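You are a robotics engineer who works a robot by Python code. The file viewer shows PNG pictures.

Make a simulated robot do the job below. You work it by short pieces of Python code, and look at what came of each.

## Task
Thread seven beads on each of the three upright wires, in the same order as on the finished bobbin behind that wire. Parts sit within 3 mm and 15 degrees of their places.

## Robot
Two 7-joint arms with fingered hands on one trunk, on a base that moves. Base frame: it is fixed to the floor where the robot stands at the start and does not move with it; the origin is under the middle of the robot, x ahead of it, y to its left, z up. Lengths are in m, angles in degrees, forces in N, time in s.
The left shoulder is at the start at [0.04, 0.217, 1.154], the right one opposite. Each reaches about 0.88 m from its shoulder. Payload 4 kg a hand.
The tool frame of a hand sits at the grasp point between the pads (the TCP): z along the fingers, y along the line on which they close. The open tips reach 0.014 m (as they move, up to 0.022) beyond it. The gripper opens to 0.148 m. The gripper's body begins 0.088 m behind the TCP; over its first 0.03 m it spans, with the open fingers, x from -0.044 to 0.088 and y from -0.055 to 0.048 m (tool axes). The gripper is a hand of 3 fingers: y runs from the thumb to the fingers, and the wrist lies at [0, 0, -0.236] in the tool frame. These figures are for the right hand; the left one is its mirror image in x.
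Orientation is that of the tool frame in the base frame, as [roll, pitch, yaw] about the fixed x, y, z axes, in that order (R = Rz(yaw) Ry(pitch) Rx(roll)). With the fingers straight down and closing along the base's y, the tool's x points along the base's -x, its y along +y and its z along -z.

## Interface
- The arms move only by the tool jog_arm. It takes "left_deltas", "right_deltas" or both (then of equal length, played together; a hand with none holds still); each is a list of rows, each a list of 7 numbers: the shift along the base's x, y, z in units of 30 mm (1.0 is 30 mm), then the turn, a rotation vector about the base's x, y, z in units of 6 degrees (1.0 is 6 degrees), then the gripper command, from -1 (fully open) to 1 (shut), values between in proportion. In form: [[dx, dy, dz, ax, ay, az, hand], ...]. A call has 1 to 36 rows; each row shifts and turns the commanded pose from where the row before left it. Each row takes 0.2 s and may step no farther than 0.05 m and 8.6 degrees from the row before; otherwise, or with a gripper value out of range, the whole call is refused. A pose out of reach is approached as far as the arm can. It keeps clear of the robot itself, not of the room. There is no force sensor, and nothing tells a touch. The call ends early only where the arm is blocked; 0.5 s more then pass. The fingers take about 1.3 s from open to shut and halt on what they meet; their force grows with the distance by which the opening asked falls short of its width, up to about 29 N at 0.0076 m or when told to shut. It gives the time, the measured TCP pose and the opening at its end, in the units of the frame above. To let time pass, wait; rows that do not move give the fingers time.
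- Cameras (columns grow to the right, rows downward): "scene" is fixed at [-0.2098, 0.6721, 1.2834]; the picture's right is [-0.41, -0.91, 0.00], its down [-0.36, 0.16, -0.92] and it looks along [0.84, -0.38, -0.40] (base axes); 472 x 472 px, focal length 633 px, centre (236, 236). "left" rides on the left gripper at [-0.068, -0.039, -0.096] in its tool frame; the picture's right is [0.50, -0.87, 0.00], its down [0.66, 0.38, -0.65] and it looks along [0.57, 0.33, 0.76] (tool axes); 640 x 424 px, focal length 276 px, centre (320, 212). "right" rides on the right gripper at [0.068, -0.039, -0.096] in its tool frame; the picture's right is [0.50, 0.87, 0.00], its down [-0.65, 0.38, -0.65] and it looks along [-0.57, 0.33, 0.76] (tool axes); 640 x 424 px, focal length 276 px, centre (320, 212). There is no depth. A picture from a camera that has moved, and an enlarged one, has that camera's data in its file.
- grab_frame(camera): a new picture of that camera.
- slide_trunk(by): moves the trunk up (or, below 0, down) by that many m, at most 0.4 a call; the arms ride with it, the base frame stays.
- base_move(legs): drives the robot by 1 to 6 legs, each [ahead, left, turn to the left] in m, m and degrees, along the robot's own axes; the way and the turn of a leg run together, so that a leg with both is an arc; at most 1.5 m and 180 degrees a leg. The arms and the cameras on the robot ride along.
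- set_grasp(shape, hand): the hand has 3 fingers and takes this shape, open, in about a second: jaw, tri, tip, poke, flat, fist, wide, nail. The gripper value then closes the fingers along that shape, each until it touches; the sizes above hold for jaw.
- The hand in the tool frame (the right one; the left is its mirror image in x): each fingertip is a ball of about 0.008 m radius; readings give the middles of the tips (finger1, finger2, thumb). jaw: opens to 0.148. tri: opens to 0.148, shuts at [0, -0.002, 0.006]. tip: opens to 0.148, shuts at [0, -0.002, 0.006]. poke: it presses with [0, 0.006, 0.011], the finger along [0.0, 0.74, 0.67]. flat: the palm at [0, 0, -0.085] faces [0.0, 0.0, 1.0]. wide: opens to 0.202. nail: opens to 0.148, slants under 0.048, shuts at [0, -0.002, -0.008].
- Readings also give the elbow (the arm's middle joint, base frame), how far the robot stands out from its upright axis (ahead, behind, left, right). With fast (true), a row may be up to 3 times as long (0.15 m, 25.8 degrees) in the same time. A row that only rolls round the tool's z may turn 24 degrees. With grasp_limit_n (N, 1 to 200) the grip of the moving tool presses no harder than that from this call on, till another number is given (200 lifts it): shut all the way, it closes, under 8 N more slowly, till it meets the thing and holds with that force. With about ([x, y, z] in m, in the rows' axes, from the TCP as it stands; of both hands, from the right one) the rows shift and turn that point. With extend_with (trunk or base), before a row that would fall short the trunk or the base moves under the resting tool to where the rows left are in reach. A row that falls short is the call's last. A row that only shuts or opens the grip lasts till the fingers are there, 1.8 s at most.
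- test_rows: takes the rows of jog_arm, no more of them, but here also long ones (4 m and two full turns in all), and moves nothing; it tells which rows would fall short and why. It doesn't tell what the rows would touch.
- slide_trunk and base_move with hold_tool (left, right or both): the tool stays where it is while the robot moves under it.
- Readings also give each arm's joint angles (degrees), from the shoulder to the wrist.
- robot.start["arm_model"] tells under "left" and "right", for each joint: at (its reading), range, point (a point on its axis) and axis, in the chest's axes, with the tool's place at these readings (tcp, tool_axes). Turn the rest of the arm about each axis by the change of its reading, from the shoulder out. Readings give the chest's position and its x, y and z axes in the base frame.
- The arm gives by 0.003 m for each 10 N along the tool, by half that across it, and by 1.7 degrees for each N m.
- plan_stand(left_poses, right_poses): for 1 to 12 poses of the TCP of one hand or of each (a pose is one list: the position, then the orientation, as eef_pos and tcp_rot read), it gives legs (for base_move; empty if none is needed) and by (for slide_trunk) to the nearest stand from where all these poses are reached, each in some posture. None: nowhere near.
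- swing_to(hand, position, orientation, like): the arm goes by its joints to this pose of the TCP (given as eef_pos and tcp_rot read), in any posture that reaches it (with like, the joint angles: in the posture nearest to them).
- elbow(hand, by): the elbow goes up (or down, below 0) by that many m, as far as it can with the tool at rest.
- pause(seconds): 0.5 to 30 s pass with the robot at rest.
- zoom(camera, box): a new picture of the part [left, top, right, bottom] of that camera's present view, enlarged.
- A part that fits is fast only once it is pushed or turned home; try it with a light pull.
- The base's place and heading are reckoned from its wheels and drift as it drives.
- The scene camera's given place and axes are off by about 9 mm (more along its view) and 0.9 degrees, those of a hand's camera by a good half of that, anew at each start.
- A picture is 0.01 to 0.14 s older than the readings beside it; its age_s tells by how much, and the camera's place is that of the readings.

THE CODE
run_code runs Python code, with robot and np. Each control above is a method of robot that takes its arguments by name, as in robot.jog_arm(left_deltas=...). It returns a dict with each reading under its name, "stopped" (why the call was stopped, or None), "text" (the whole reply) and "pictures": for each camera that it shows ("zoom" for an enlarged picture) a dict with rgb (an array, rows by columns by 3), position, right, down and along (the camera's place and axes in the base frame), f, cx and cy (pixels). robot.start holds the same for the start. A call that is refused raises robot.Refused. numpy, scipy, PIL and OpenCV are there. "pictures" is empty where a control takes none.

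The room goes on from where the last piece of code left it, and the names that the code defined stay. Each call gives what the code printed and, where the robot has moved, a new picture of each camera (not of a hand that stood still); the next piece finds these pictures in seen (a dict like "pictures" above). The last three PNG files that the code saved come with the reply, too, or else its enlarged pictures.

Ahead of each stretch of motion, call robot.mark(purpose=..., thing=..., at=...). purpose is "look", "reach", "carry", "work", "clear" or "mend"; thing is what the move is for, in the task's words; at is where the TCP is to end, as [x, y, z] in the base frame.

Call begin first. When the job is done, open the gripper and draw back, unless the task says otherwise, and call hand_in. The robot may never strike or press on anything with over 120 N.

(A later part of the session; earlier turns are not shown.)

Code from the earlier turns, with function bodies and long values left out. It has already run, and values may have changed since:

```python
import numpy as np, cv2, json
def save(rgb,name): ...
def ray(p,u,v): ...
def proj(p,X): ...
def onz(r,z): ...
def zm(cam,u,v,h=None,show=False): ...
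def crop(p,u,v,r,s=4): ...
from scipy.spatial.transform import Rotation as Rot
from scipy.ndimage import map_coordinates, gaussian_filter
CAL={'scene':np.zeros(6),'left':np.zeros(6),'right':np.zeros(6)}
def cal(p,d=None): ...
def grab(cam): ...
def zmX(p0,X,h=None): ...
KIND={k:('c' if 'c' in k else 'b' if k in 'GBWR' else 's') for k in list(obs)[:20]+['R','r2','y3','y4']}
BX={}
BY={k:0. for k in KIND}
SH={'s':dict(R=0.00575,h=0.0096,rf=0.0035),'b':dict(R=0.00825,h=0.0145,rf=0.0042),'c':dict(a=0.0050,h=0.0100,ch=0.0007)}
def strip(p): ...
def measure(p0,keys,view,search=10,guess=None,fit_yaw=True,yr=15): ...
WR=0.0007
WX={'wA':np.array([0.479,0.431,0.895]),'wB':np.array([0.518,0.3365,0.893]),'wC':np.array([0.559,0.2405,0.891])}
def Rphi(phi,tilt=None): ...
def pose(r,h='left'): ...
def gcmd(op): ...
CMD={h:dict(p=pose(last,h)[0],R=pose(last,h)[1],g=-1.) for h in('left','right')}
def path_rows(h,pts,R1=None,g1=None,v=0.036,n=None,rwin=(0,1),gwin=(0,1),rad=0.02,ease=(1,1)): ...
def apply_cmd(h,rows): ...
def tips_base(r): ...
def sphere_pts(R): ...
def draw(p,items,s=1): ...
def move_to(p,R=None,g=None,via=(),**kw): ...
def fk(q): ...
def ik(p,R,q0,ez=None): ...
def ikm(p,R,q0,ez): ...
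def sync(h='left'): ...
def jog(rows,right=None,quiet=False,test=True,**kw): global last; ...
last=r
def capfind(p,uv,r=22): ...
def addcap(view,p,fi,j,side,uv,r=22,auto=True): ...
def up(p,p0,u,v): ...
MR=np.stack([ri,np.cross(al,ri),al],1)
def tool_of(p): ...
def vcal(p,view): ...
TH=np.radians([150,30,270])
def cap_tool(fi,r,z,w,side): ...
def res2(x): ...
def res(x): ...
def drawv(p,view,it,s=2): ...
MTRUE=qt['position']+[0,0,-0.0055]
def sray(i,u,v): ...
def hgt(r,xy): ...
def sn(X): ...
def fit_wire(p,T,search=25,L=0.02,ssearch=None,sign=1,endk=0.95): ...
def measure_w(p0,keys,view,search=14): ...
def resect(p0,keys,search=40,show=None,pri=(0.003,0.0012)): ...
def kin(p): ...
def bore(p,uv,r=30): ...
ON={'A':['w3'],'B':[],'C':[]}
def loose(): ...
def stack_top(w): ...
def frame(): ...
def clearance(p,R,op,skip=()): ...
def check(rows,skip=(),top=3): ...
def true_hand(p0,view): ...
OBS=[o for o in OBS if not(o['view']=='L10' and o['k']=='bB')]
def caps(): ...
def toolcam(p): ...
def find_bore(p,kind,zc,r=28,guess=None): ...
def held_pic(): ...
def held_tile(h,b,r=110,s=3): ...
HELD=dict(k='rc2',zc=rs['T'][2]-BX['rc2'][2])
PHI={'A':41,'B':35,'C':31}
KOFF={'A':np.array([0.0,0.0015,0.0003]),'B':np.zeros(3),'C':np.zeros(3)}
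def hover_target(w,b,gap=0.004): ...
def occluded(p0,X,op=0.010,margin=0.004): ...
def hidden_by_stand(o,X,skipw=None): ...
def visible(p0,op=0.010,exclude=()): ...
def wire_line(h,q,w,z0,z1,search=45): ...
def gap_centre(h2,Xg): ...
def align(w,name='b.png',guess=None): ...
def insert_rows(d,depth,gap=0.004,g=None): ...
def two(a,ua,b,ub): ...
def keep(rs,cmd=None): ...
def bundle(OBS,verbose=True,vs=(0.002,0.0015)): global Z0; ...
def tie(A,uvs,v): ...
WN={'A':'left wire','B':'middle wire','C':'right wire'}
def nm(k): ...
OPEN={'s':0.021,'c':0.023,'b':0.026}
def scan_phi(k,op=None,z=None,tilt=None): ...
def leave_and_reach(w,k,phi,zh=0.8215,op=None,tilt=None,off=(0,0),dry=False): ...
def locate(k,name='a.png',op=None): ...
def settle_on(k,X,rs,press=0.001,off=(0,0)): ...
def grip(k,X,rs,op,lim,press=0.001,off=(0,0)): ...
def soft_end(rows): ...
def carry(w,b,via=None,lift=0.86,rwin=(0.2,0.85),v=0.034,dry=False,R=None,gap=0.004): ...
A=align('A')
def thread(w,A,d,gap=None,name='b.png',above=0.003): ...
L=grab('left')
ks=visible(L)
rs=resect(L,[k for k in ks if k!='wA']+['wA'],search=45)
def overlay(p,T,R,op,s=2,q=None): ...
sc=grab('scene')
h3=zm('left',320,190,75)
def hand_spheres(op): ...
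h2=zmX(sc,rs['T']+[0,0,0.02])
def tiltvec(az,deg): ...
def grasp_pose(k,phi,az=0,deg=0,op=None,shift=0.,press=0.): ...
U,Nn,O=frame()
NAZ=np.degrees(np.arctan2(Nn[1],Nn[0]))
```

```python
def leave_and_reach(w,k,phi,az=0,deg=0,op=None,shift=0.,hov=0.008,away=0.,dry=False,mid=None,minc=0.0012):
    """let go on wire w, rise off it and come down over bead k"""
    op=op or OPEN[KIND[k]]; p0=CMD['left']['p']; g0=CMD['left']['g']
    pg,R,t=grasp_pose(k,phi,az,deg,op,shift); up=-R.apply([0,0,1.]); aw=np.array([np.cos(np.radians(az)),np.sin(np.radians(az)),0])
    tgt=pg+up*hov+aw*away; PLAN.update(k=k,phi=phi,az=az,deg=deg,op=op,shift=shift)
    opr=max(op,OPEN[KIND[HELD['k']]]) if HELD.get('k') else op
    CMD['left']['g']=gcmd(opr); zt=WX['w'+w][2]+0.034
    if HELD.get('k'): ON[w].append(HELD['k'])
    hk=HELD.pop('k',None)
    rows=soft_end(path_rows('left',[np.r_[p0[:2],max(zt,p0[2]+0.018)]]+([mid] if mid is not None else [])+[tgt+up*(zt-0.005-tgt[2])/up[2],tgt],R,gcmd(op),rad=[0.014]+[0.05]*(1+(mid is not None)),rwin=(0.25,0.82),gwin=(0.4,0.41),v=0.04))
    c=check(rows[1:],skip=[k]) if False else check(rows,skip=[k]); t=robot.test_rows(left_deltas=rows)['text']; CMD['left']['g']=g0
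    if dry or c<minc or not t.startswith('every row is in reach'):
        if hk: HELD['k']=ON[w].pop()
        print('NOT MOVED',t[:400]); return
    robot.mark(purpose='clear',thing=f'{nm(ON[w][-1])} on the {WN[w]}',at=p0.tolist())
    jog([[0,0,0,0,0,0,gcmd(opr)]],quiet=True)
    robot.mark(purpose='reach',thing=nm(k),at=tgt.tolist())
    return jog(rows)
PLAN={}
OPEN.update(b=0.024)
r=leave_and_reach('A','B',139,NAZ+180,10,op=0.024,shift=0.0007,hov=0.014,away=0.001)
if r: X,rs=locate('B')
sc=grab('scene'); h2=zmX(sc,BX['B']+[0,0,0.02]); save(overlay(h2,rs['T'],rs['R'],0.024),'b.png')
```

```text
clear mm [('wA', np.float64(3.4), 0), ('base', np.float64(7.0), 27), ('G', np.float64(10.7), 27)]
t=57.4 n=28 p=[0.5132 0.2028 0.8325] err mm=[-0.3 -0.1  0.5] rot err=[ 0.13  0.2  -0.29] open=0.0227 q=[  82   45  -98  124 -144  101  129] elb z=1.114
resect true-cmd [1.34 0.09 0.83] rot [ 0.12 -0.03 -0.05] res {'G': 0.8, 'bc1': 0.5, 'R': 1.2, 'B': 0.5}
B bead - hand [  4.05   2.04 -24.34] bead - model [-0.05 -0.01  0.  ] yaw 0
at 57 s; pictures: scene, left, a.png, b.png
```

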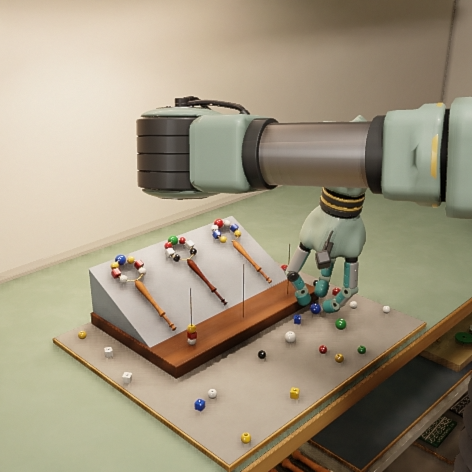

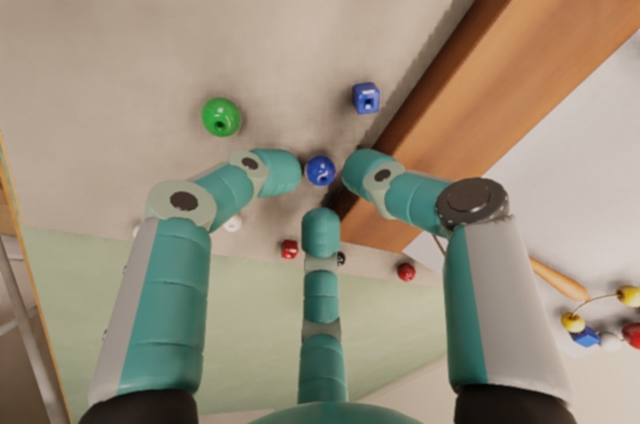

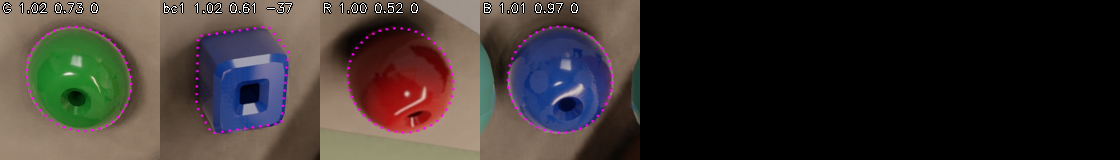

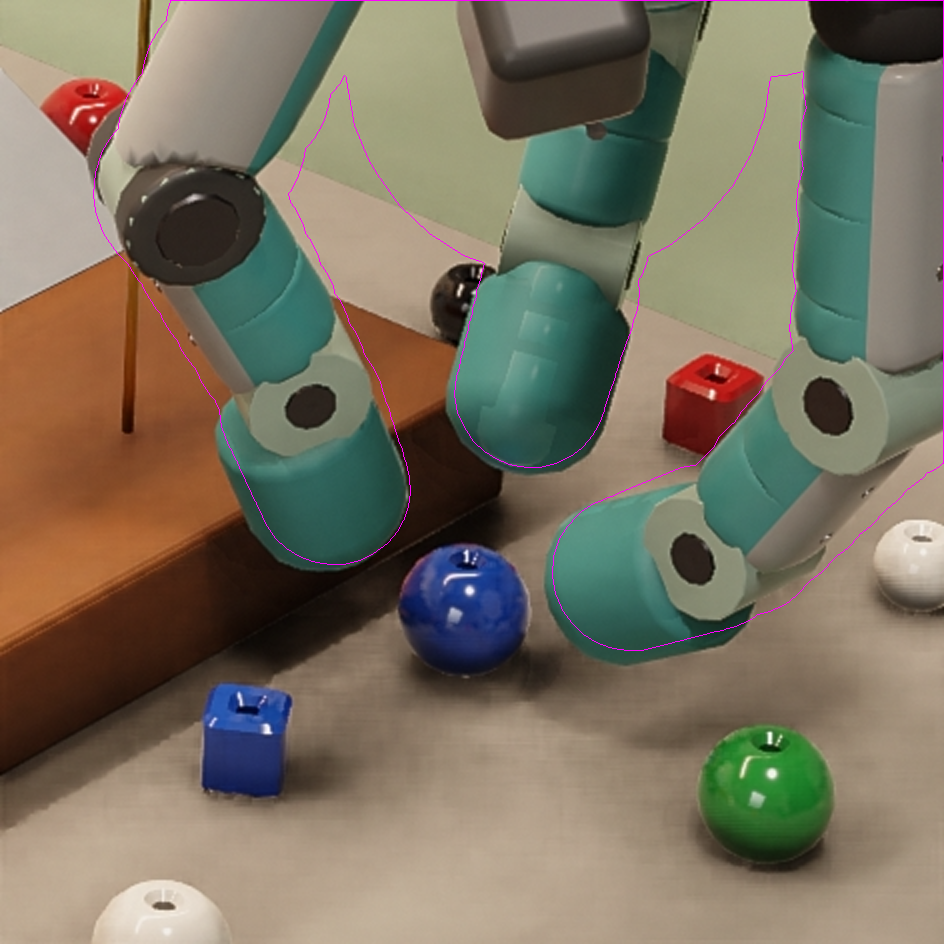

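```python
keep(rs)
def settle_rows(k,X,rs,press):
    old=BX[k].copy(); BX[k]=X; pg,R,t=grasp_pose(k,PLAN['phi'],PLAN['az'],PLAN['deg'],PLAN['op'],PLAN['shift'],press); BX[k]=old
    d=pg-rs['T']; up=-R.apply([0,0,1.]); da=up*(d@up); dl=d-da; g=CMD['left']['g']
    fr=[(0,0),(.75,.35),(1,.8),(1,1)] if np.linalg.norm(da)<0.012 else [(0,0),(.7,.25),(1,.6),(1,.88),(1,1)]
    P=np.array([dl*a+da*b for a,b in fr]); print('settle',(d*1e3).round(1))
    return [[*map(float,x/0.03),0.,0.,0.,float(g)] for x in np.diff(P,axis=0)]
c0,_=caps()
rows=settle_rows('B',X,rs,0.0003)
robot.mark(purpose='reach',thing=nm('B'),at=(CMD['left']['p']+np.sum(rows,0)[:3]*0.03).tolist())
jog(rows); print(last['left_fingertips'])
c,h3=caps(); print(c-c0)
X,rs=locate('B'); print('bead in tool',(rs['R'].inv().apply(X-rs['T'])*1e3).round(1), {k:round(v*1e3,1) for k,v in clearance(rs['T'],rs['R'],0.023,['B']).items() if v<0.02})
sc=grab('scene'); h2=zmX(sc,BX['B']+[0,0,0.01]); save(overlay(h2,rs['T'],rs['R'],0.024),'b.png'); save(draw(h3,[],2),'c.png')
```

```text
settle [  1.8   1.2 -14.9]
t=58.5 n=4 p=[0.5145 0.205  0.8172] err mm=[-0.8  0.9  0.1] rot err=[ 0.13  0.2  -0.29] open=0.0227 q=[  80   45  -99  123 -145  100  129] elb z=1.1045
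[[-0.0172, 0.0099, 0.0053], [0.0173, 0.0099, 0.0061], [0.0004, -0.02, 0.0066]]
[[ 0.1 -0.2]
 [ 0.   0. ]]
resect true-cmd [0.61 0.36 0.39] rot [ 0.04  0.06 -0.03] res {'G': 0.8, 'rc1': 1.5, 'bc1': 0.6, 'B': 1.9}
B bead - hand [ 2.78  0.62 -9.  ] bead - model [-0.2   0.01  0.  ] yaw 0
bead in tool [ 1.3 -0.3  9.3] {'base': np.float64(1.1), 'ramp': np.float64(19.8), 'wC': np.float64(20.0), 'G': np.float64(2.2), 'bc1': np.float64(8.6)}
at 58 s; pictures: scene, left, a.png, b.png, c.png
```

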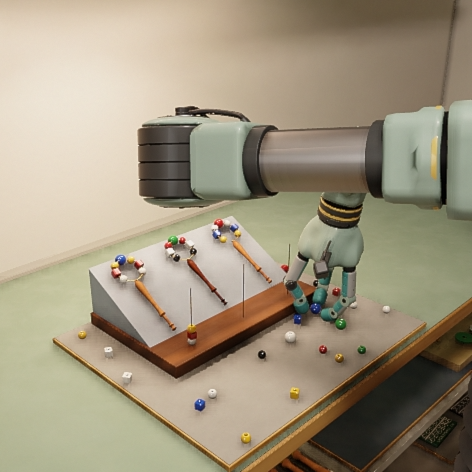

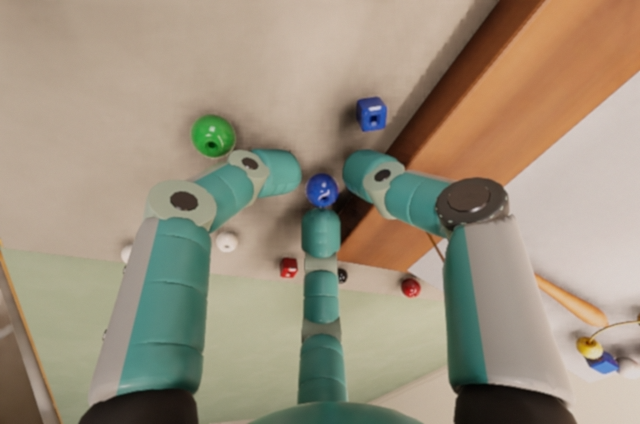

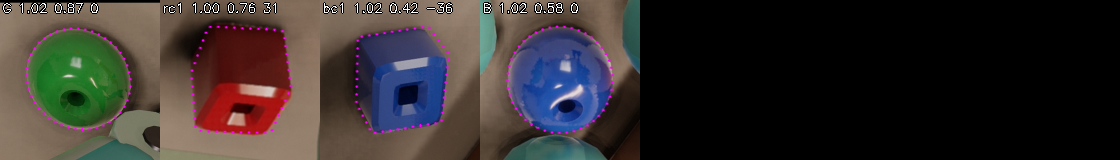

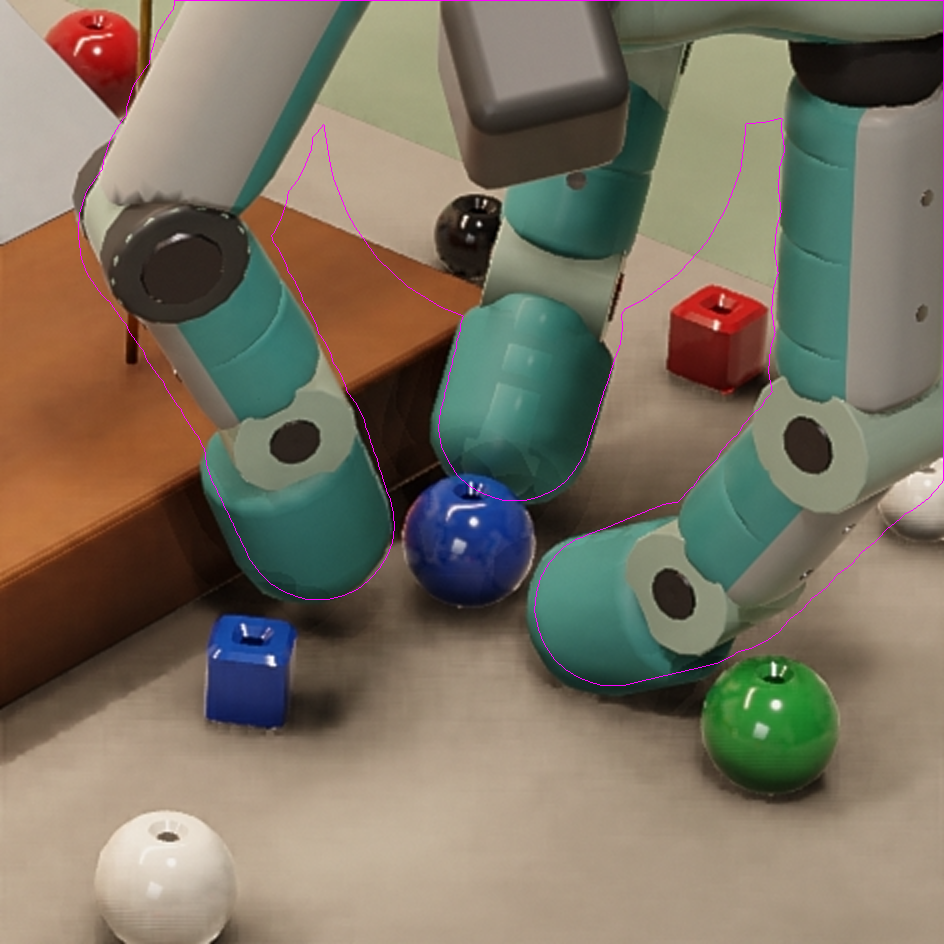

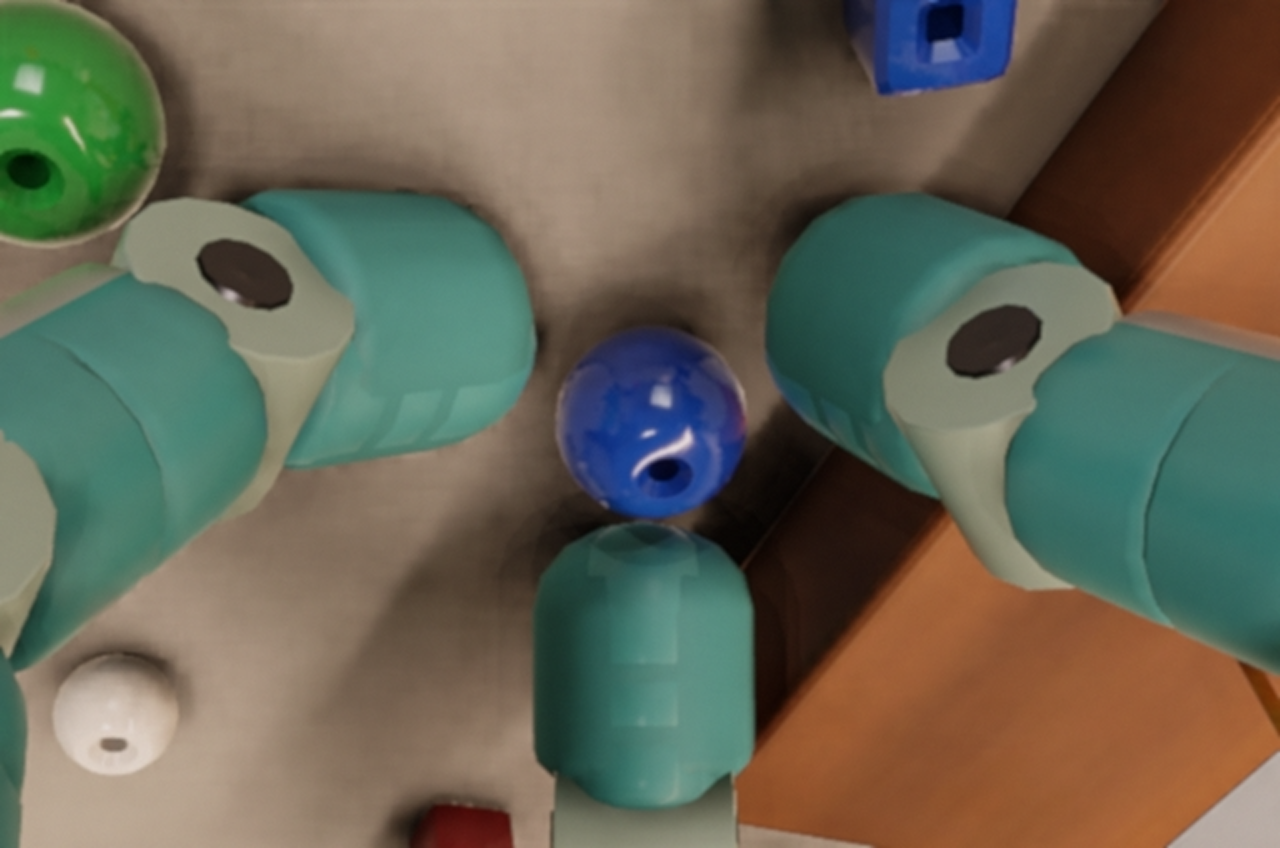

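```python
def find_bore(p,kind,c,up,r=28,guess=None):
    """bore mouth (bottom of the top countersink) in the tool frame; c, up: bead centre and axis in the tool frame"""
    qt=toolcam(p); B0=c+up*(SH[kind]['h']/2-0.0011); e1=np.cross(up,[0,1,0]); e1/=np.linalg.norm(e1); e2=np.cross(up,e1)
    F=gaussian_filter(np.asarray(p['rgb']).astype(float).sum(2),0.8); c0=proj(qt,B0)
    s=lambda Q:map_coordinates(F,[Q[...,1]-.5,Q[...,0]-.5],order=1)
    t=np.linspace(0,2*np.pi,40,endpoint=False); best=None
    for yw in (np.radians(np.arange(0,90,7.5)) if kind=='c' else [0]):
        rr=0.00135/(np.maximum(abs(np.cos(t)),abs(np.sin(t))) if kind=='c' else 1)+0*t
        P=proj(qt,B0+np.outer(rr*np.cos(t+yw),e1)+np.outer(rr*np.sin(t+yw),e2))-c0; N=P/np.linalg.norm(P,axis=1)[:,None]
        def score(D):
            i=s(D[:,None]+P-N*1.8); o=s(D[:,None]+P+N*1.8); g=np.clip((o-i)/(o+i+20),-.3,.3); return (np.sign(g)*np.sqrt(np.abs(g))).mean(1)
        g=np.arange(-r,r+.1,1.); D=(c0 if guess is None else np.array(guess))+np.stack(np.meshgrid(g,g),-1).reshape(-1,2); cc=D[score(D).argmax()]
        g=np.arange(-2,2.1,.25); D=cc+np.stack(np.meshgrid(g,g),-1).reshape(-1,2); sc_=score(D); cc=D[sc_.argmax()]
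        if best is None or sc_.max()>best[0]: best=(sc_.max(),cc,P+cc)
    o,d=ray(qt,*best[1]); X=o+d*((B0-o)@up)/(d@up)
    return dict(X=X,uv=best[1],score=best[0],P=best[2],pred=c0)
def note_held(k,X):
    HELD.clear(); HELD['k']=k; L=grab('left'); rs=resect(L,visible(L),search=45)
    HELD['c']=rs['R'].inv().apply(X-rs['T']); HELD['up']=CMD['left']['R'].inv().apply([0,0,1.]); HELD['R']=CMD['left']['R']; HELD['phi']=PLAN['phi']
    h=held_pic(); b=find_bore(h,KIND[k],HELD['c'],HELD['up']); HELD['h0']=h; HELD['b0']=b
    print('centre in tool',(HELD['c']*1e3).round(2),'bore',(b['X']*1e3).round(2),b['uv'].round(1),'expected',b['pred'].round(1),round(b['score'],2))
    sc=grab('scene'); h2=zmX(sc,X+[0,0,0.004]); save(np.hstack([held_tile(h,b),crop(h2,236,236,110,3)]),'b.png'); return b
g=CMD['left']['g']
jog([[0.0003/0.03,0,-0.0012/0.03,0,0,0,g],[0,0,0,0,0,0,gcmd(0.011)]],grasp_limit_n=3); print(last['left_fingertips'])
b=note_held('B',X)
```

```text
t=59.3 n=2 p=[0.5158 0.2045 0.8153] err mm=[ 0.2  0.4 -0.6] rot err=[ 0.13  0.2  -0.29] open=0.0132 q=[  80   45  -99  122 -145  100  129] elb z=1.0994
[[-0.0118, 0.0072, 0.0049], [0.0123, 0.0072, 0.0062], [-0.0004, -0.0134, 0.0059]]
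resect true-cmd [1.11 0.4  0.93] rot [ 0.    0.01 -0.04] res {'G': 0.5, 'bc1': 0.5}
centre in tool [ 0.61 -0.15  8.57] bore [ 0.79 -0.47  2.38] [332.4 287.1] expected [339.7 290.8] 0.55
at 59 s; pictures: scene, left, b.png
```

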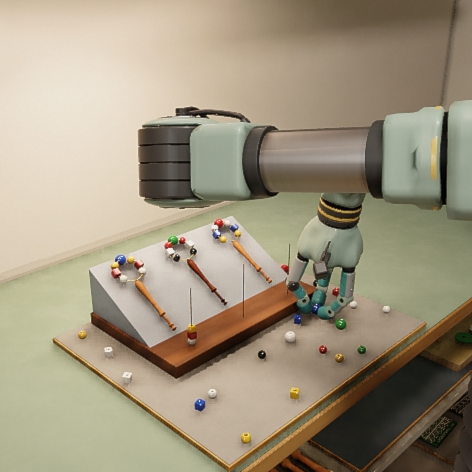

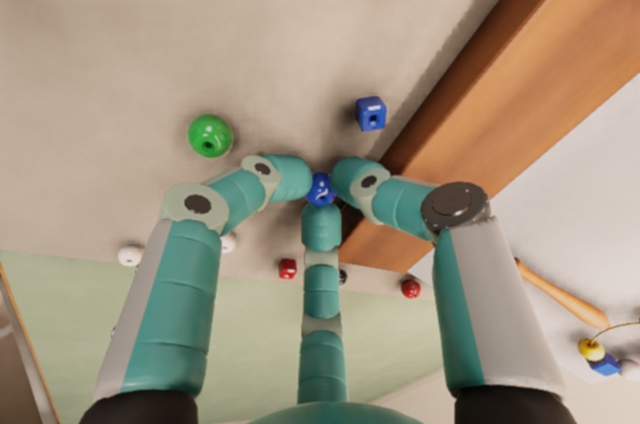

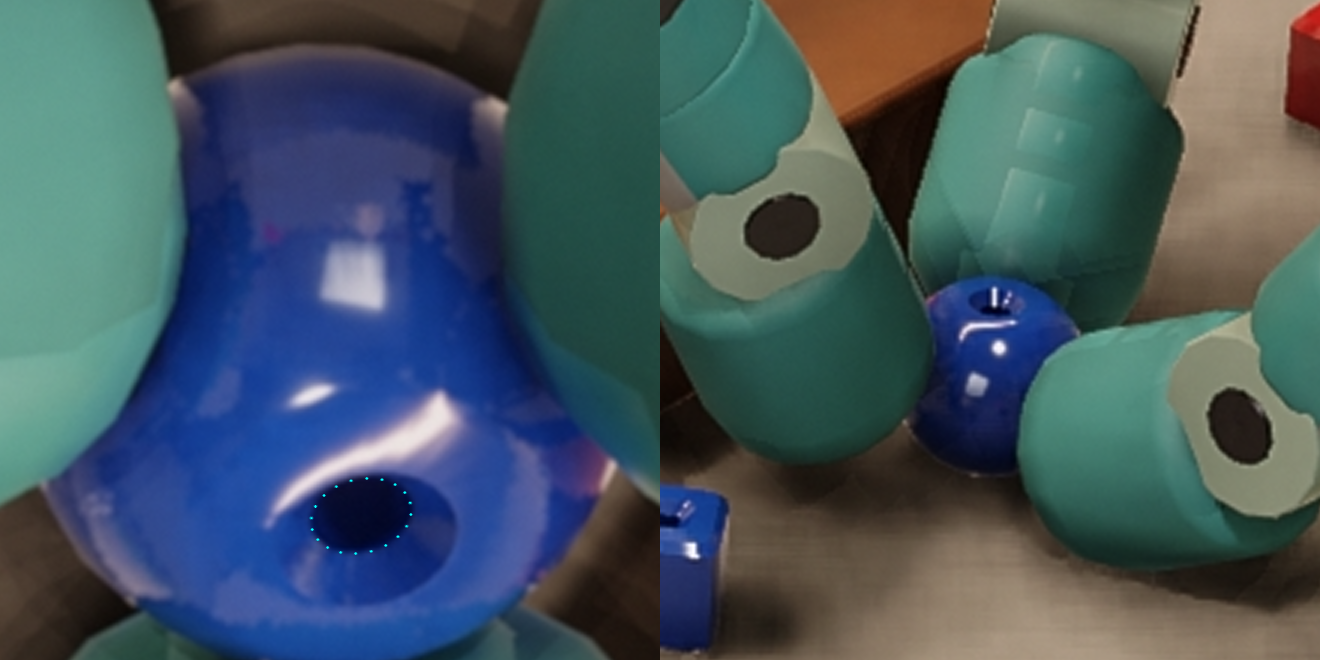

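```python
def path_rows(h,pts,R1=None,g1=None,v=0.036,n=None,rwin=(0,1),gwin=(0,1),rad=0.02,ease=(1,1)):
    c=CMD[h]; P=[c['p']]+[np.array(x,float) for x in pts]
    Q=[P[0]]
    for i in range(1,len(P)-1):
        a,b=P[i-1]-P[i],P[i+1]-P[i]; la,lb=np.linalg.norm(a),np.linalg.norm(b)
        rr=rad[i-1] if hasattr(rad,'__len__') else rad
        A=P[i]+a/la*min(rr,la*(.5 if i>1 else .9)); B=P[i]+b/lb*min(rr,lb*(.5 if i<len(P)-2 else .9))
        Q+=[(1-t)**2*A+2*t*(1-t)*P[i]+t*t*B for t in np.linspace(0,1,12)]
    Q=np.array(Q+[P[-1]]); Ls=np.r_[0,np.cumsum(np.linalg.norm(np.diff(Q,axis=0),axis=1)+1e-12)]
    R1=c['R'] if R1 is None else R1; g1=c['g'] if g1 is None else g1
    rv=(R1*c['R'].inv()).as_rotvec(); ang=np.degrees(np.linalg.norm(rv))
    if n is None: n=int(max(1,np.ceil(Ls[-1]/v*1.45),np.ceil(ang/8.5*1.115/(rwin[1]-rwin[0]))))
    tt=np.linspace(0,1,401)
    def prof(e0,e1):
        w=np.minimum(1,np.minimum((tt+1e-3)/e0 if e0 else 1,(1-tt+1e-3)/e1 if e1 else 1)+0*tt); s=np.cumsum(w); return (s-s[0])/(s[-1]-s[0])
    t=np.arange(n+1)/n
    s=np.interp(t,tt,prof(.3*ease[0],.3*ease[1]))*Ls[-1]
    X=np.stack([np.interp(s,Ls,Q[:,i]) for i in range(3)],1)
    fr=np.interp(np.clip((t-rwin[0])/(rwin[1]-rwin[0]),0,1),tt,prof(.1,.1))
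    fg=np.clip((t-gwin[0])/(gwin[1]-gwin[0]),0,1)
    return [[float(x) for x in np.r_[(X[i+1]-X[i])/0.03,np.degrees(rv)*(fr[i+1]-fr[i])/6,c['g']+(g1-c['g'])*fg[i+1]]] for i in range(n)]
def thread_R(w): return Rot.from_euler('z',PHI[w]-HELD['phi'],degrees=True)*HELD['R']
def hover_target(w,b,gap=0.004):
    R=thread_R(w); hh=SH[KIND[HELD['k']]]['h']
    return WX['w'+w]+[0,0,WR+gap+hh-0.0011]-R.apply(b['X'])-KOFF[w]
def carry(w,b,via=None,lift=0.045,rwin=(0.2,0.9),v=0.036,dry=False,gap=0.004,ease=(.8,1),minc=0.0012):
    tgt=hover_target(w,b,gap); p0=CMD['left']['p']; dist=np.linalg.norm((tgt-p0)[:2]); up=-CMD['left']['R'].apply([0,0,1.])
    if via is None:
        f=float(np.clip((dist-0.075)/dist,0,0.45)); p1=p0+up*lift; via=[p1,np.r_[p1[:2]*(1-f)+tgt[:2]*f,max(0.938,tgt[2]+0.013)]]
    rows=soft_end(path_rows('left',list(via)+[tgt+[0,0,0.012],tgt],thread_R(w),rad=[0.03]*len(via)+[0.012],rwin=rwin,v=v,ease=ease))
    c=check(rows,skip=[HELD['k']])
    if c<minc or dry: print('NOT MOVED',len(rows)); return
    robot.mark(purpose='carry',thing=f"{nm(HELD['k'])} to the {WN[w]}",at=tgt.tolist())
    r=jog(rows); print(r['left_fingertips']); return r
def align(w,name='b.png',guess=None):
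    L=grab('left'); ks=visible(L); rs=resect(L,ks,search=40)
    h3=held_pic(); kind=KIND[HELD['k']]; hh=SH[kind]['h']; b=find_bore(h3,kind,HELD['c'],HELD['up'],guess=guess)
    q=cal(h3,CAL['left']+rs['V']); Xb=rs['T']+rs['R'].apply(b['X']); W=WX['w'+w]
    uvw,Xw,t,e_=wire_line(h3,q,w,W[2]-(0.022 if len(ON[w])<5 else 0.011),W[2]-(0.010 if len(ON[w])<5 else 0.003))
    radl=(q['position']-W)[:2]; radl/=np.linalg.norm(radl); lat=np.array([radl[1],-radl[0]])
    dW=(onz(ray(q,*uvw),Xw[2])-Xw)[:2]
    d1=(Xb-W)[:2]-lat*(dW@lat)
    sc=grab('scene'); h2=zmX(sc,W+[0,0,0.01]); qs=cal(h2)
    vd=(W-qs['position'])[:2]; vd/=np.linalg.norm(vd); sl=np.array([vd[1],-vd[0]])
    fw=fit_wire(h2,W,search=10,L=0.008 if len(ON[w])>4 else 0.02,ssearch=5); dS=(hgt(ray(qs,*fw['uv']),W)-W)[:2]@sl
    def s_of(uv,back=0.):
        return (hgt(ray(qs,*uv),W[:2]-vd*back)-W)[:2]@sl-dS
    try: uvg,gw=gap_centre(h2,Xb-[0,0,0.003]); s2=s_of(uvg,0.006)
    except Exception: uvg,gw,s2=np.zeros(2),0,np.nan
    zb=Xb[2]+0.0011-hh
    print(f"bore uv {b['uv'].round(1)} (at grasp {HELD['b0']['uv'].round(1)}) score {b['score']:.2f}; wire line off {dW@lat*1e3:.2f} ({e_:.2f}); hand-cam lat {d1@lat*1e3:.2f} rad {d1@radl*1e3:.2f}; along scene-right: hand {d1@sl*1e3:.2f} slit {s2*1e3:.2f} (width {gw:.1f}px, wire {dS*1e3:.2f}); bottom over tip {(zb-W[2]-WR)*1e3:.1f}")
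    im=crop(h2,236,236,55,6)
    for e,col in((proj(qs,Xb),(0,255,255)),(uvg,(255,0,255)),(proj(qs,np.r_[W[:2]+sl*dS,Xb[2]]),(0,255,0)),(proj(qs,np.r_[W[:2]+sl*dS,zb-0.001]),(0,255,0))): cv2.circle(im,tuple(np.round((e-236+55)*6).astype(int)),3,col,-1)
    save(np.hstack([held_tile(h3,b),im]),name)
    return dict(d=d1,s2=s2,sl=sl,lat=lat,radl=radl,rs=rs,b=b,Xb=Xb,zb=zb,h2=h2,h3=h3,s_px=lambda x,y:s_of(((x-660)/6+181,y/6+181)))
def thread(w,A,d,gap=None,name='b.png',above=0.003,depth=None):
    k=HELD['k']; zb=A['zb']; gap=zb-WX['w'+w][2]-WR-0.0008 if gap is None else gap
    low=(A['rs']['R'].apply(hand_spheres(0.01)[:63,:3])[:,2]-hand_spheres(0.01)[:63,3]).min()
    depth=min(zb-(stack_top(w)+above),A['rs']['T'][2]+low+0.001-stack_top(w)) if depth is None else depth
    rows=insert_rows(-np.asarray(d),depth,gap); check(rows,skip=[k,'w'+w]); print('shift',(-np.asarray(d)*1e3).round(2),'depth',round(depth*1e3,1))
    robot.mark(purpose='carry',thing=f'{nm(k)} onto the {WN[w]}',at=(CMD['left']['p']+np.r_[-np.asarray(d),-depth]).tolist())
    r=jog(rows); print(r['left_fingertips'])
    h3=held_pic(); sc=grab('scene'); h2=zmX(sc,np.r_[WX['w'+w][:2],stack_top(w)+0.008])
    save(np.hstack([crop(h3,322,212,210,1.2)[:500,:500],crop(h2,236,236,210,1.2)[:500,:500]]),name)
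KOFF['A']=np.array([0.0004,0.0005,0.0008])
r=carry('A',b,lift=0.075,rwin=(0.22,0.95),ease=(.5,1))
if r: A=align('A')
```

```text
clear mm [('base', np.float64(3.9), 0), ('G', np.float64(5.7), 0), ('wA', np.float64(9.4), 18)]
t=63.7 n=19 p=[0.4843 0.4224 0.9245] err mm=[ 0.3  1.9 -1.5] rot err=[-0.04  0.13  0.18] open=0.0119 q=[ 101   80 -102  109 -111   98  -20] elb z=1.1658
[[-0.0125, 0.0076, 0.0071], [0.0123, 0.0072, 0.0062], [0.0005, -0.0133, 0.0054]]
resect true-cmd [ 0.39  1.61 -0.73] rot [ 0.02  0.07 -0.  ] res {'wC': 1.0, 'bB': 0.9, 'bC': 0.7, 'g': 0.1, 'y1': 0.1, 'yc': 0.3, 'bc2': 1.4}
bore uv [331.9 281.8] (at grasp [332.4 287.1]) score 0.55; wire line off -0.02 (0.67); hand-cam lat -0.60 rad 1.44; along scene-right: hand -1.56 slit -3.54 (width 6.6px, wire 0.16); bottom over tip 2.5
at 64 s; pictures: scene, left, b.png
```

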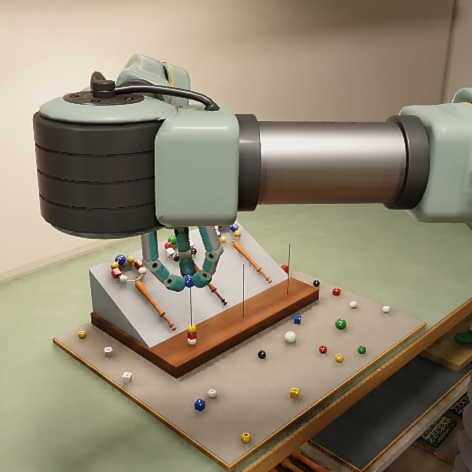

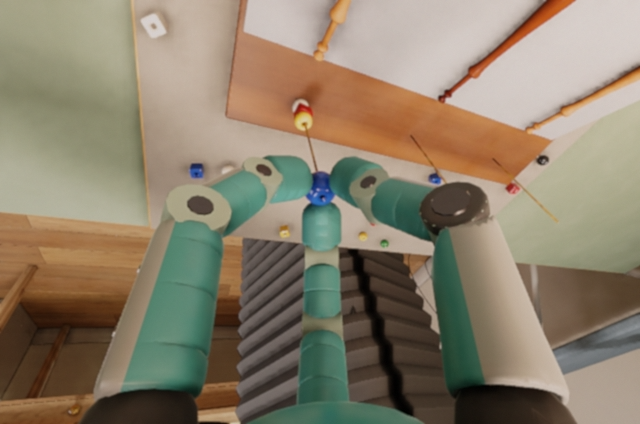

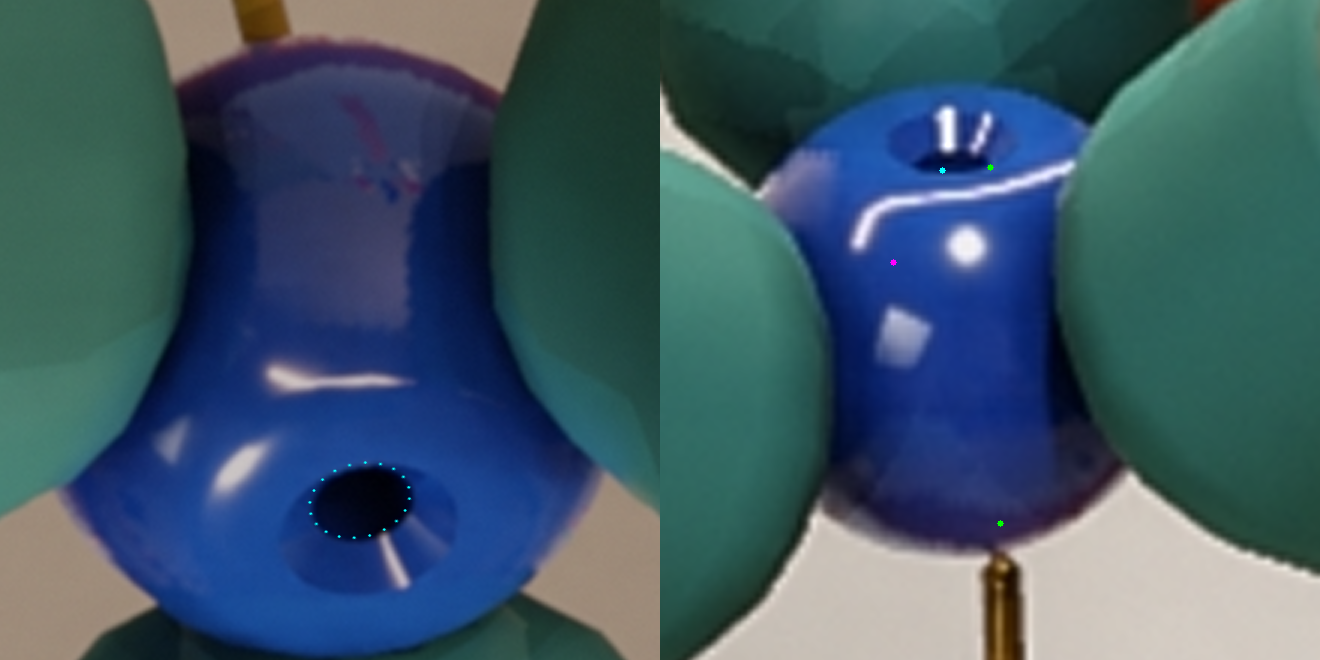

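```python
keep(A['rs'])
d=two(A['s_px'](952,168),A['sl'],A['d']@A['lat'],A['lat'])
thread('A',A,d)
```

```text
clear mm [('base', np.float64(31.2), 9), ('bobbins', np.float64(32.4), 9), ('ramp', np.float64(42.0), 9)]
shift [-0.29 -1.35] depth 56.5
t=66.9 n=10 p=[0.4839 0.4199 0.8689] err mm=[ 0.2  0.7 -0.6] rot err=[-0.04  0.13  0.18] open=0.0139 q=[  96   79 -106  109 -110   86  -16] elb z=1.1554
[[-0.012, 0.0058, 0.005], [0.0122, 0.0067, 0.0053], [0.0, -0.0138, 0.0064]]
at 67 s; pictures: scene, left, b.png
```

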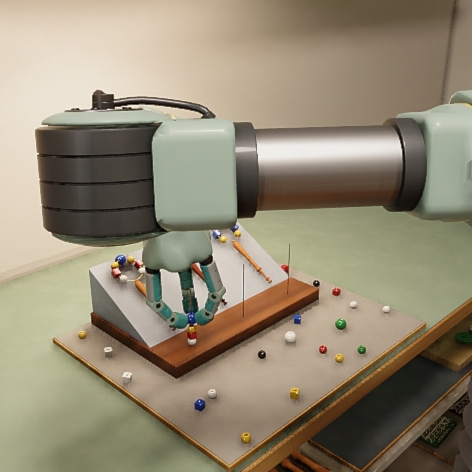

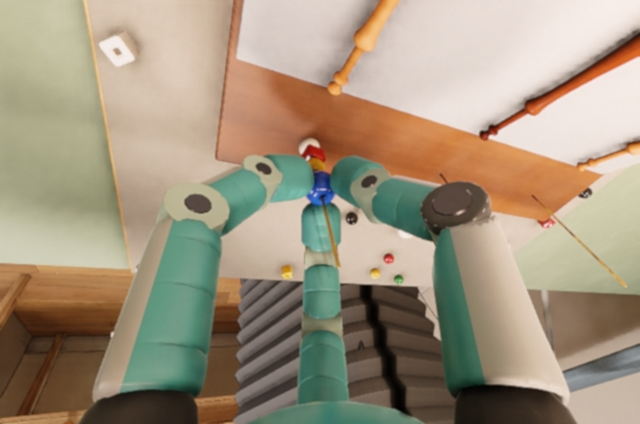

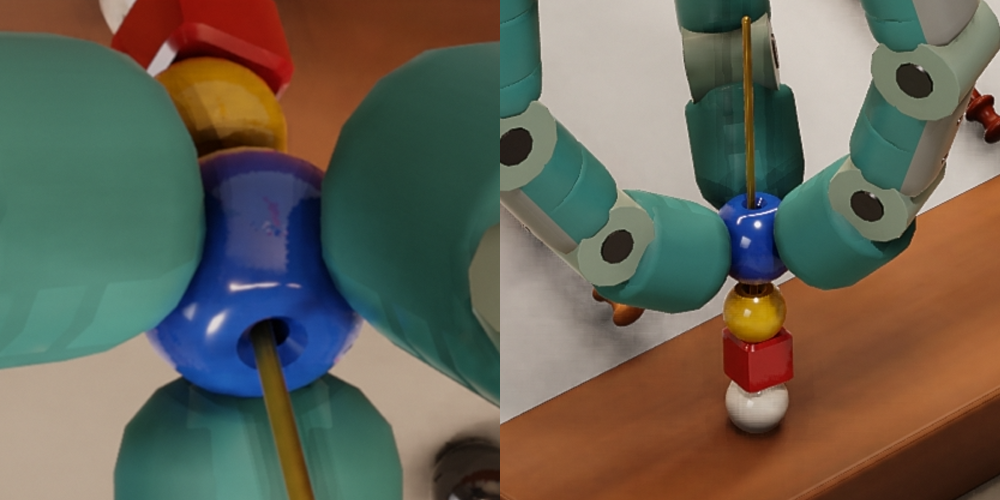

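```python
bundle(OBS)
U,Nn,O=frame()
for k,w0,op in[('y3',NAZ-90,0.017),('r2',NAZ+90,0.017),('wc2',NAZ-90,0.020),('R',NAZ+90,0.023),('k1',NAZ+90,0.02),('rc1',NAZ+90,0.022),('wc1',NAZ-90,0.022)]:
    print(k,sn(BX[k]),round(BY[k]))
    for deg in(0,3,6,9):
        res_=[]
        for ph in range(-100,165,4):
            best=None
            for daz in((0,) if deg==0 else(-25,0,25)):
                p,R,t=grasp_pose(k,ph,w0+180+daz,deg,op); c=clearance(p,R,op,[k]); a=min(c,key=c.get)
                if best is None or c[a]>best[0]: best=(round(c[a]*1e3,1),a,ph,daz,round(t*1e3,1))
            res_.append(best)
        pk=[r for i,r in enumerate(res_) if r[0]>-6 and r[0]>=max(x[0] for x in res_[max(i-4,0):i+5])]
        print('  ',deg,[(float(a),b,c,d,float(e)) for a,b,c,d,e in pk])
        if max(r[0] for r in res_)>3: break
```

```text
scene [  5.41 -14.01   0.78] [ 0.29 -0.1  -0.29]
left [-0.7   1.36 -5.7 ] [-0.43  0.39  0.35]
Z0 0.8013 {'wA': array([0.4846, 0.4197, 0.9065]), 'wB': array([0.5211, 0.3266, 0.9065]), 'wC': array([0.5576, 0.2334, 0.9067]), 'bA': array([0.4845, 0.4197, 0.821 ]), 'bB': array([0.5211, 0.3265, 0.8212]), 'bC': array([0.5577, 0.2334, 0.8212])}
rms {'L1': 0.46, 'L10': 0.67, 'L2': 0.49, 'L4': 0.25, 'L5': 0.28, 'L6': 0.81, 'L8': 0.28, 'R1': 0.31, 'R2': 0.25, 'V20': 0.23, 'V21': 0.35, 'V22': 0.19, 'V23': 0.3, 'V24': 0.46, 'V25': 0.3, 'V26': 0.32, 'scene': 0.52}
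true-cmd {'L4': [-1.1, 0.0, 0.1], 'L5': [-0.7, -1.0, -0.0], 'L6': [-1.2, -0.1, -0.2], 'L8': [0.8, 1.8, 0.2], 'L10': [1.2, -0.6, 1.2], 'V20': [-0.6, -0.6, 0.1], 'V21': [-0.9, -0.0, -0.5], 'V22': [-1.6, -0.5, 2.0], 'V23': [0.6, 0.3, 1.4], 'V24': [-0.9, -0.6, 0.6], 'V25': [1.2, -0.0, 0.8], 'V26': [0.3, 1.4, -0.7]}
out []
y3 [0.1799 0.1462 0.0048] 0
   0 [(0.9, 'base', -76, 0, 8.4), (2.1, 'bobbins', 44, 0, 8.4), (0.9, 'base', 164, 0, 8.4)]
   3 [(2.7, 'ramp', -72, -25, 9.3), (5.0, 'ramp', 44, -25, 9.3), (2.3, 'base', 164, -25, 9.3)]
r2 [-0.1746  0.1187  0.0048] 0
   0 []
   3 [(-4.5, 'ramp', -12, 25, 9.3), (-4.5, 'ramp', 108, 25, 9.3)]
   6 [(-2.1, 'ramp', -12, 25, 10.1), (-2.1, 'ramp', 108, 25, 10.1)]
   9 [(1.1, 'ramp', -12, 0, 11.4), (1.1, 'ramp', 108, 0, 11.4)]
wc2 [0.1789 0.0833 0.005 ] -7
   0 [(0.3, 'ramp', -60, 0, 8.2), (-0.4, 'ramp', 56, 0, 8.2)]
   3 [(2.6, 'ramp', -60, -25, 9.1), (1.9, 'base', 56, -25, 9.1)]
   6 [(4.5, 'ramp', -64, -25, 10.1), (3.5, 'base', 56, -25, 10.1), (-4.0, 'ramp', 164, 25, 10.0)]
R [-0.1826  0.0767  0.0072] 0
   0 [(1.9, 'ramp', -12, 0, 6.0), (1.9, 'ramp', 108, 0, 6.0)]
   3 [(4.2, 'ramp', -12, -25, 7.0), (4.2, 'ramp', 108, -25, 7.0)]
k1 [-0.1838  0.0074  0.0048] 0
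   0 [(-4.5, 'base', -100, 0, 8.4), (6.3, 'rc1', -8, 0, 8.4), (2.3, 'wC', 104, 0, 8.4), (1.2, 'rc1', 128, 0, 8.4)]
rc1 [-0.1825 -0.0346  0.005 ] 31
   0 [(-5.8, 'base', -100, 0, 8.2), (3.8, 'k1', -56, 0, 8.2), (6.8, 'k1', -16, 0, 8.2), (6.8, 'w2', -12, 0, 8.2), (5.7, 'base', 64, 0, 8.2), (7.0, 'wC', 104, 0, 8.2), (-2.8, 'base', 164, 0, 8.2)]
wc1 [0.1959 0.0172 0.005 ] -26
   0 [(6.4, 'base', -96, 0, 8.2), (15.5, 'base', -56, 0, 8.2), (18.0, 'base', 52, 0, 8.2), (14.4, 'base', 164, 0, 8.2)]
at 67 s; pictures: none, as the robot has not moved
```

```python
def stand_overlay(p,q,s=2):
    U,Nn,O=frame(); W=lambda s_,n,h:np.r_[O+U*s_+Nn*n,Z0+h]
    im=cv2.resize(np.asarray(p['rgb']),None,fx=s,fy=s,interpolation=cv2.INTER_CUBIC).copy(); E=[]
    for sg in(1,-1):
        E+=[(W(sg*.15,-.0255,.02),W(sg*.15,.169,.02)),(W(sg*.15,-.0255,0),W(sg*.15,.169,0)),(W(sg*.147,.036,.02),W(sg*.147,.167,.091)),(W(sg*.147,.167,.02),W(sg*.147,.167,.091))]
    E+=[(W(-.15,-.0255,.02),W(.15,-.0255,.02)),(W(-.15,-.0255,0),W(.15,-.0255,0)),(W(-.147,.167,.091),W(.147,.167,.091))]
    for a,b in E:
        for t in np.linspace(0,1,60):
            X=a+(b-a)*t
            if (X-q['position'])@q['along']>0.02:
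                e=proj(q,X)
                if abs(e).max()<3000: cv2.circle(im,tuple(np.round((e*s-.5)*16).astype(int)),14,(255,0,255),-1,cv2.LINE_AA,4)
    return im
def leave_and_reach(w,k,phi,az=0,deg=0,op=None,shift=0.,hov=0.008,away=0.,far=0.,dry=False,mid=None,minc=0.0012,rwin=(0.22,0.85)):
    """let go on wire w, rise off it and come down over bead k"""
    op=op or OPEN[KIND[k]]; p0=CMD['left']['p']; g0=CMD['left']['g']
    pg,R,t=grasp_pose(k,phi,az,deg,op,shift); up=-R.apply([0,0,1.]); aw=np.array([np.cos(np.radians(az)),np.sin(np.radians(az)),0])
    tgt=pg+up*hov+aw*away; PLAN.update(k=k,phi=phi,az=az,deg=deg,op=op,shift=shift)
    opr=max(op,OPEN[KIND[HELD['k']]]) if HELD.get('k') else op
    CMD['left']['g']=gcmd(opr); zt=WX['w'+w][2]+0.034
    if HELD.get('k'): ON[w].append(HELD['k'])
    hk=HELD.pop('k',None)
    rows=soft_end(path_rows('left',[np.r_[p0[:2],max(zt,p0[2]+0.018)]]+([mid] if mid is not None else [])+[tgt+up*(zt-0.005-tgt[2])/up[2]+aw*far,tgt],R,gcmd(op),rad=[0.014]+[0.05]*(1+(mid is not None)),rwin=rwin,gwin=(0.4,0.41),v=0.04))
    c=check(rows,skip=[k]); t=robot.test_rows(left_deltas=rows)['text']; CMD['left']['g']=g0
    if dry or c<minc or not t.startswith('every row is in reach'):
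        if hk: HELD['k']=ON[w].pop()
        print('NOT MOVED',len(rows),t[:400]); return
    robot.mark(purpose='clear',thing=f'{nm(ON[w][-1])} on the {WN[w]}',at=p0.tolist())
    jog([[0,0,0,0,0,0,gcmd(opr)]],quiet=True)
    robot.mark(purpose='reach',thing=nm(k),at=tgt.tolist())
    return jog(rows)
r=leave_and_reach('A','y3',44,NAZ+90,0,op=0.018,hov=0.013,away=0.003,far=0.012)
if r:
    X,rs=locate('y3'); L=grab('left'); save(stand_overlay(L,cal(L,CAL['left']+rs['V'])),'c.png')
    sc=grab('scene'); h2=zmX(sc,BX['y3']+[0,0,0.03],50); save(overlay(h2,rs['T'],rs['R'],0.018),'b.png')
```

```text
clear mm [('wA', np.float64(2.8), 0), ('ramp', np.float64(4.9), 12), ('bobbins', np.float64(10.3), 12)]
t=71.1 n=13 p=[0.591  0.5512 0.8255] err mm=[ 0.6  1.  -2. ] rot err=[-0.06 -0.19  0.  ] open=0.0171 q=[  88   62 -107   64 -108   87  -41] elb z=1.1411
resect true-cmd [ 1.49  1.6  -0.1 ] rot [0.19 0.07 0.06] res {'bB': 42.3, 'g': 2.1, 'y1': 1.5, 'r1': 1.9, 'bc2': 1.0, 'wc1': 3.5, 'y4': 2.4, 'y3': 1.0}
y3 bead - hand [ -0.32  -4.44 -21.3 ] bead - model [ 0.08 -0.05  0.  ] yaw 0
at 71 s; pictures: scene, left, a.png, c.png, b.png
```

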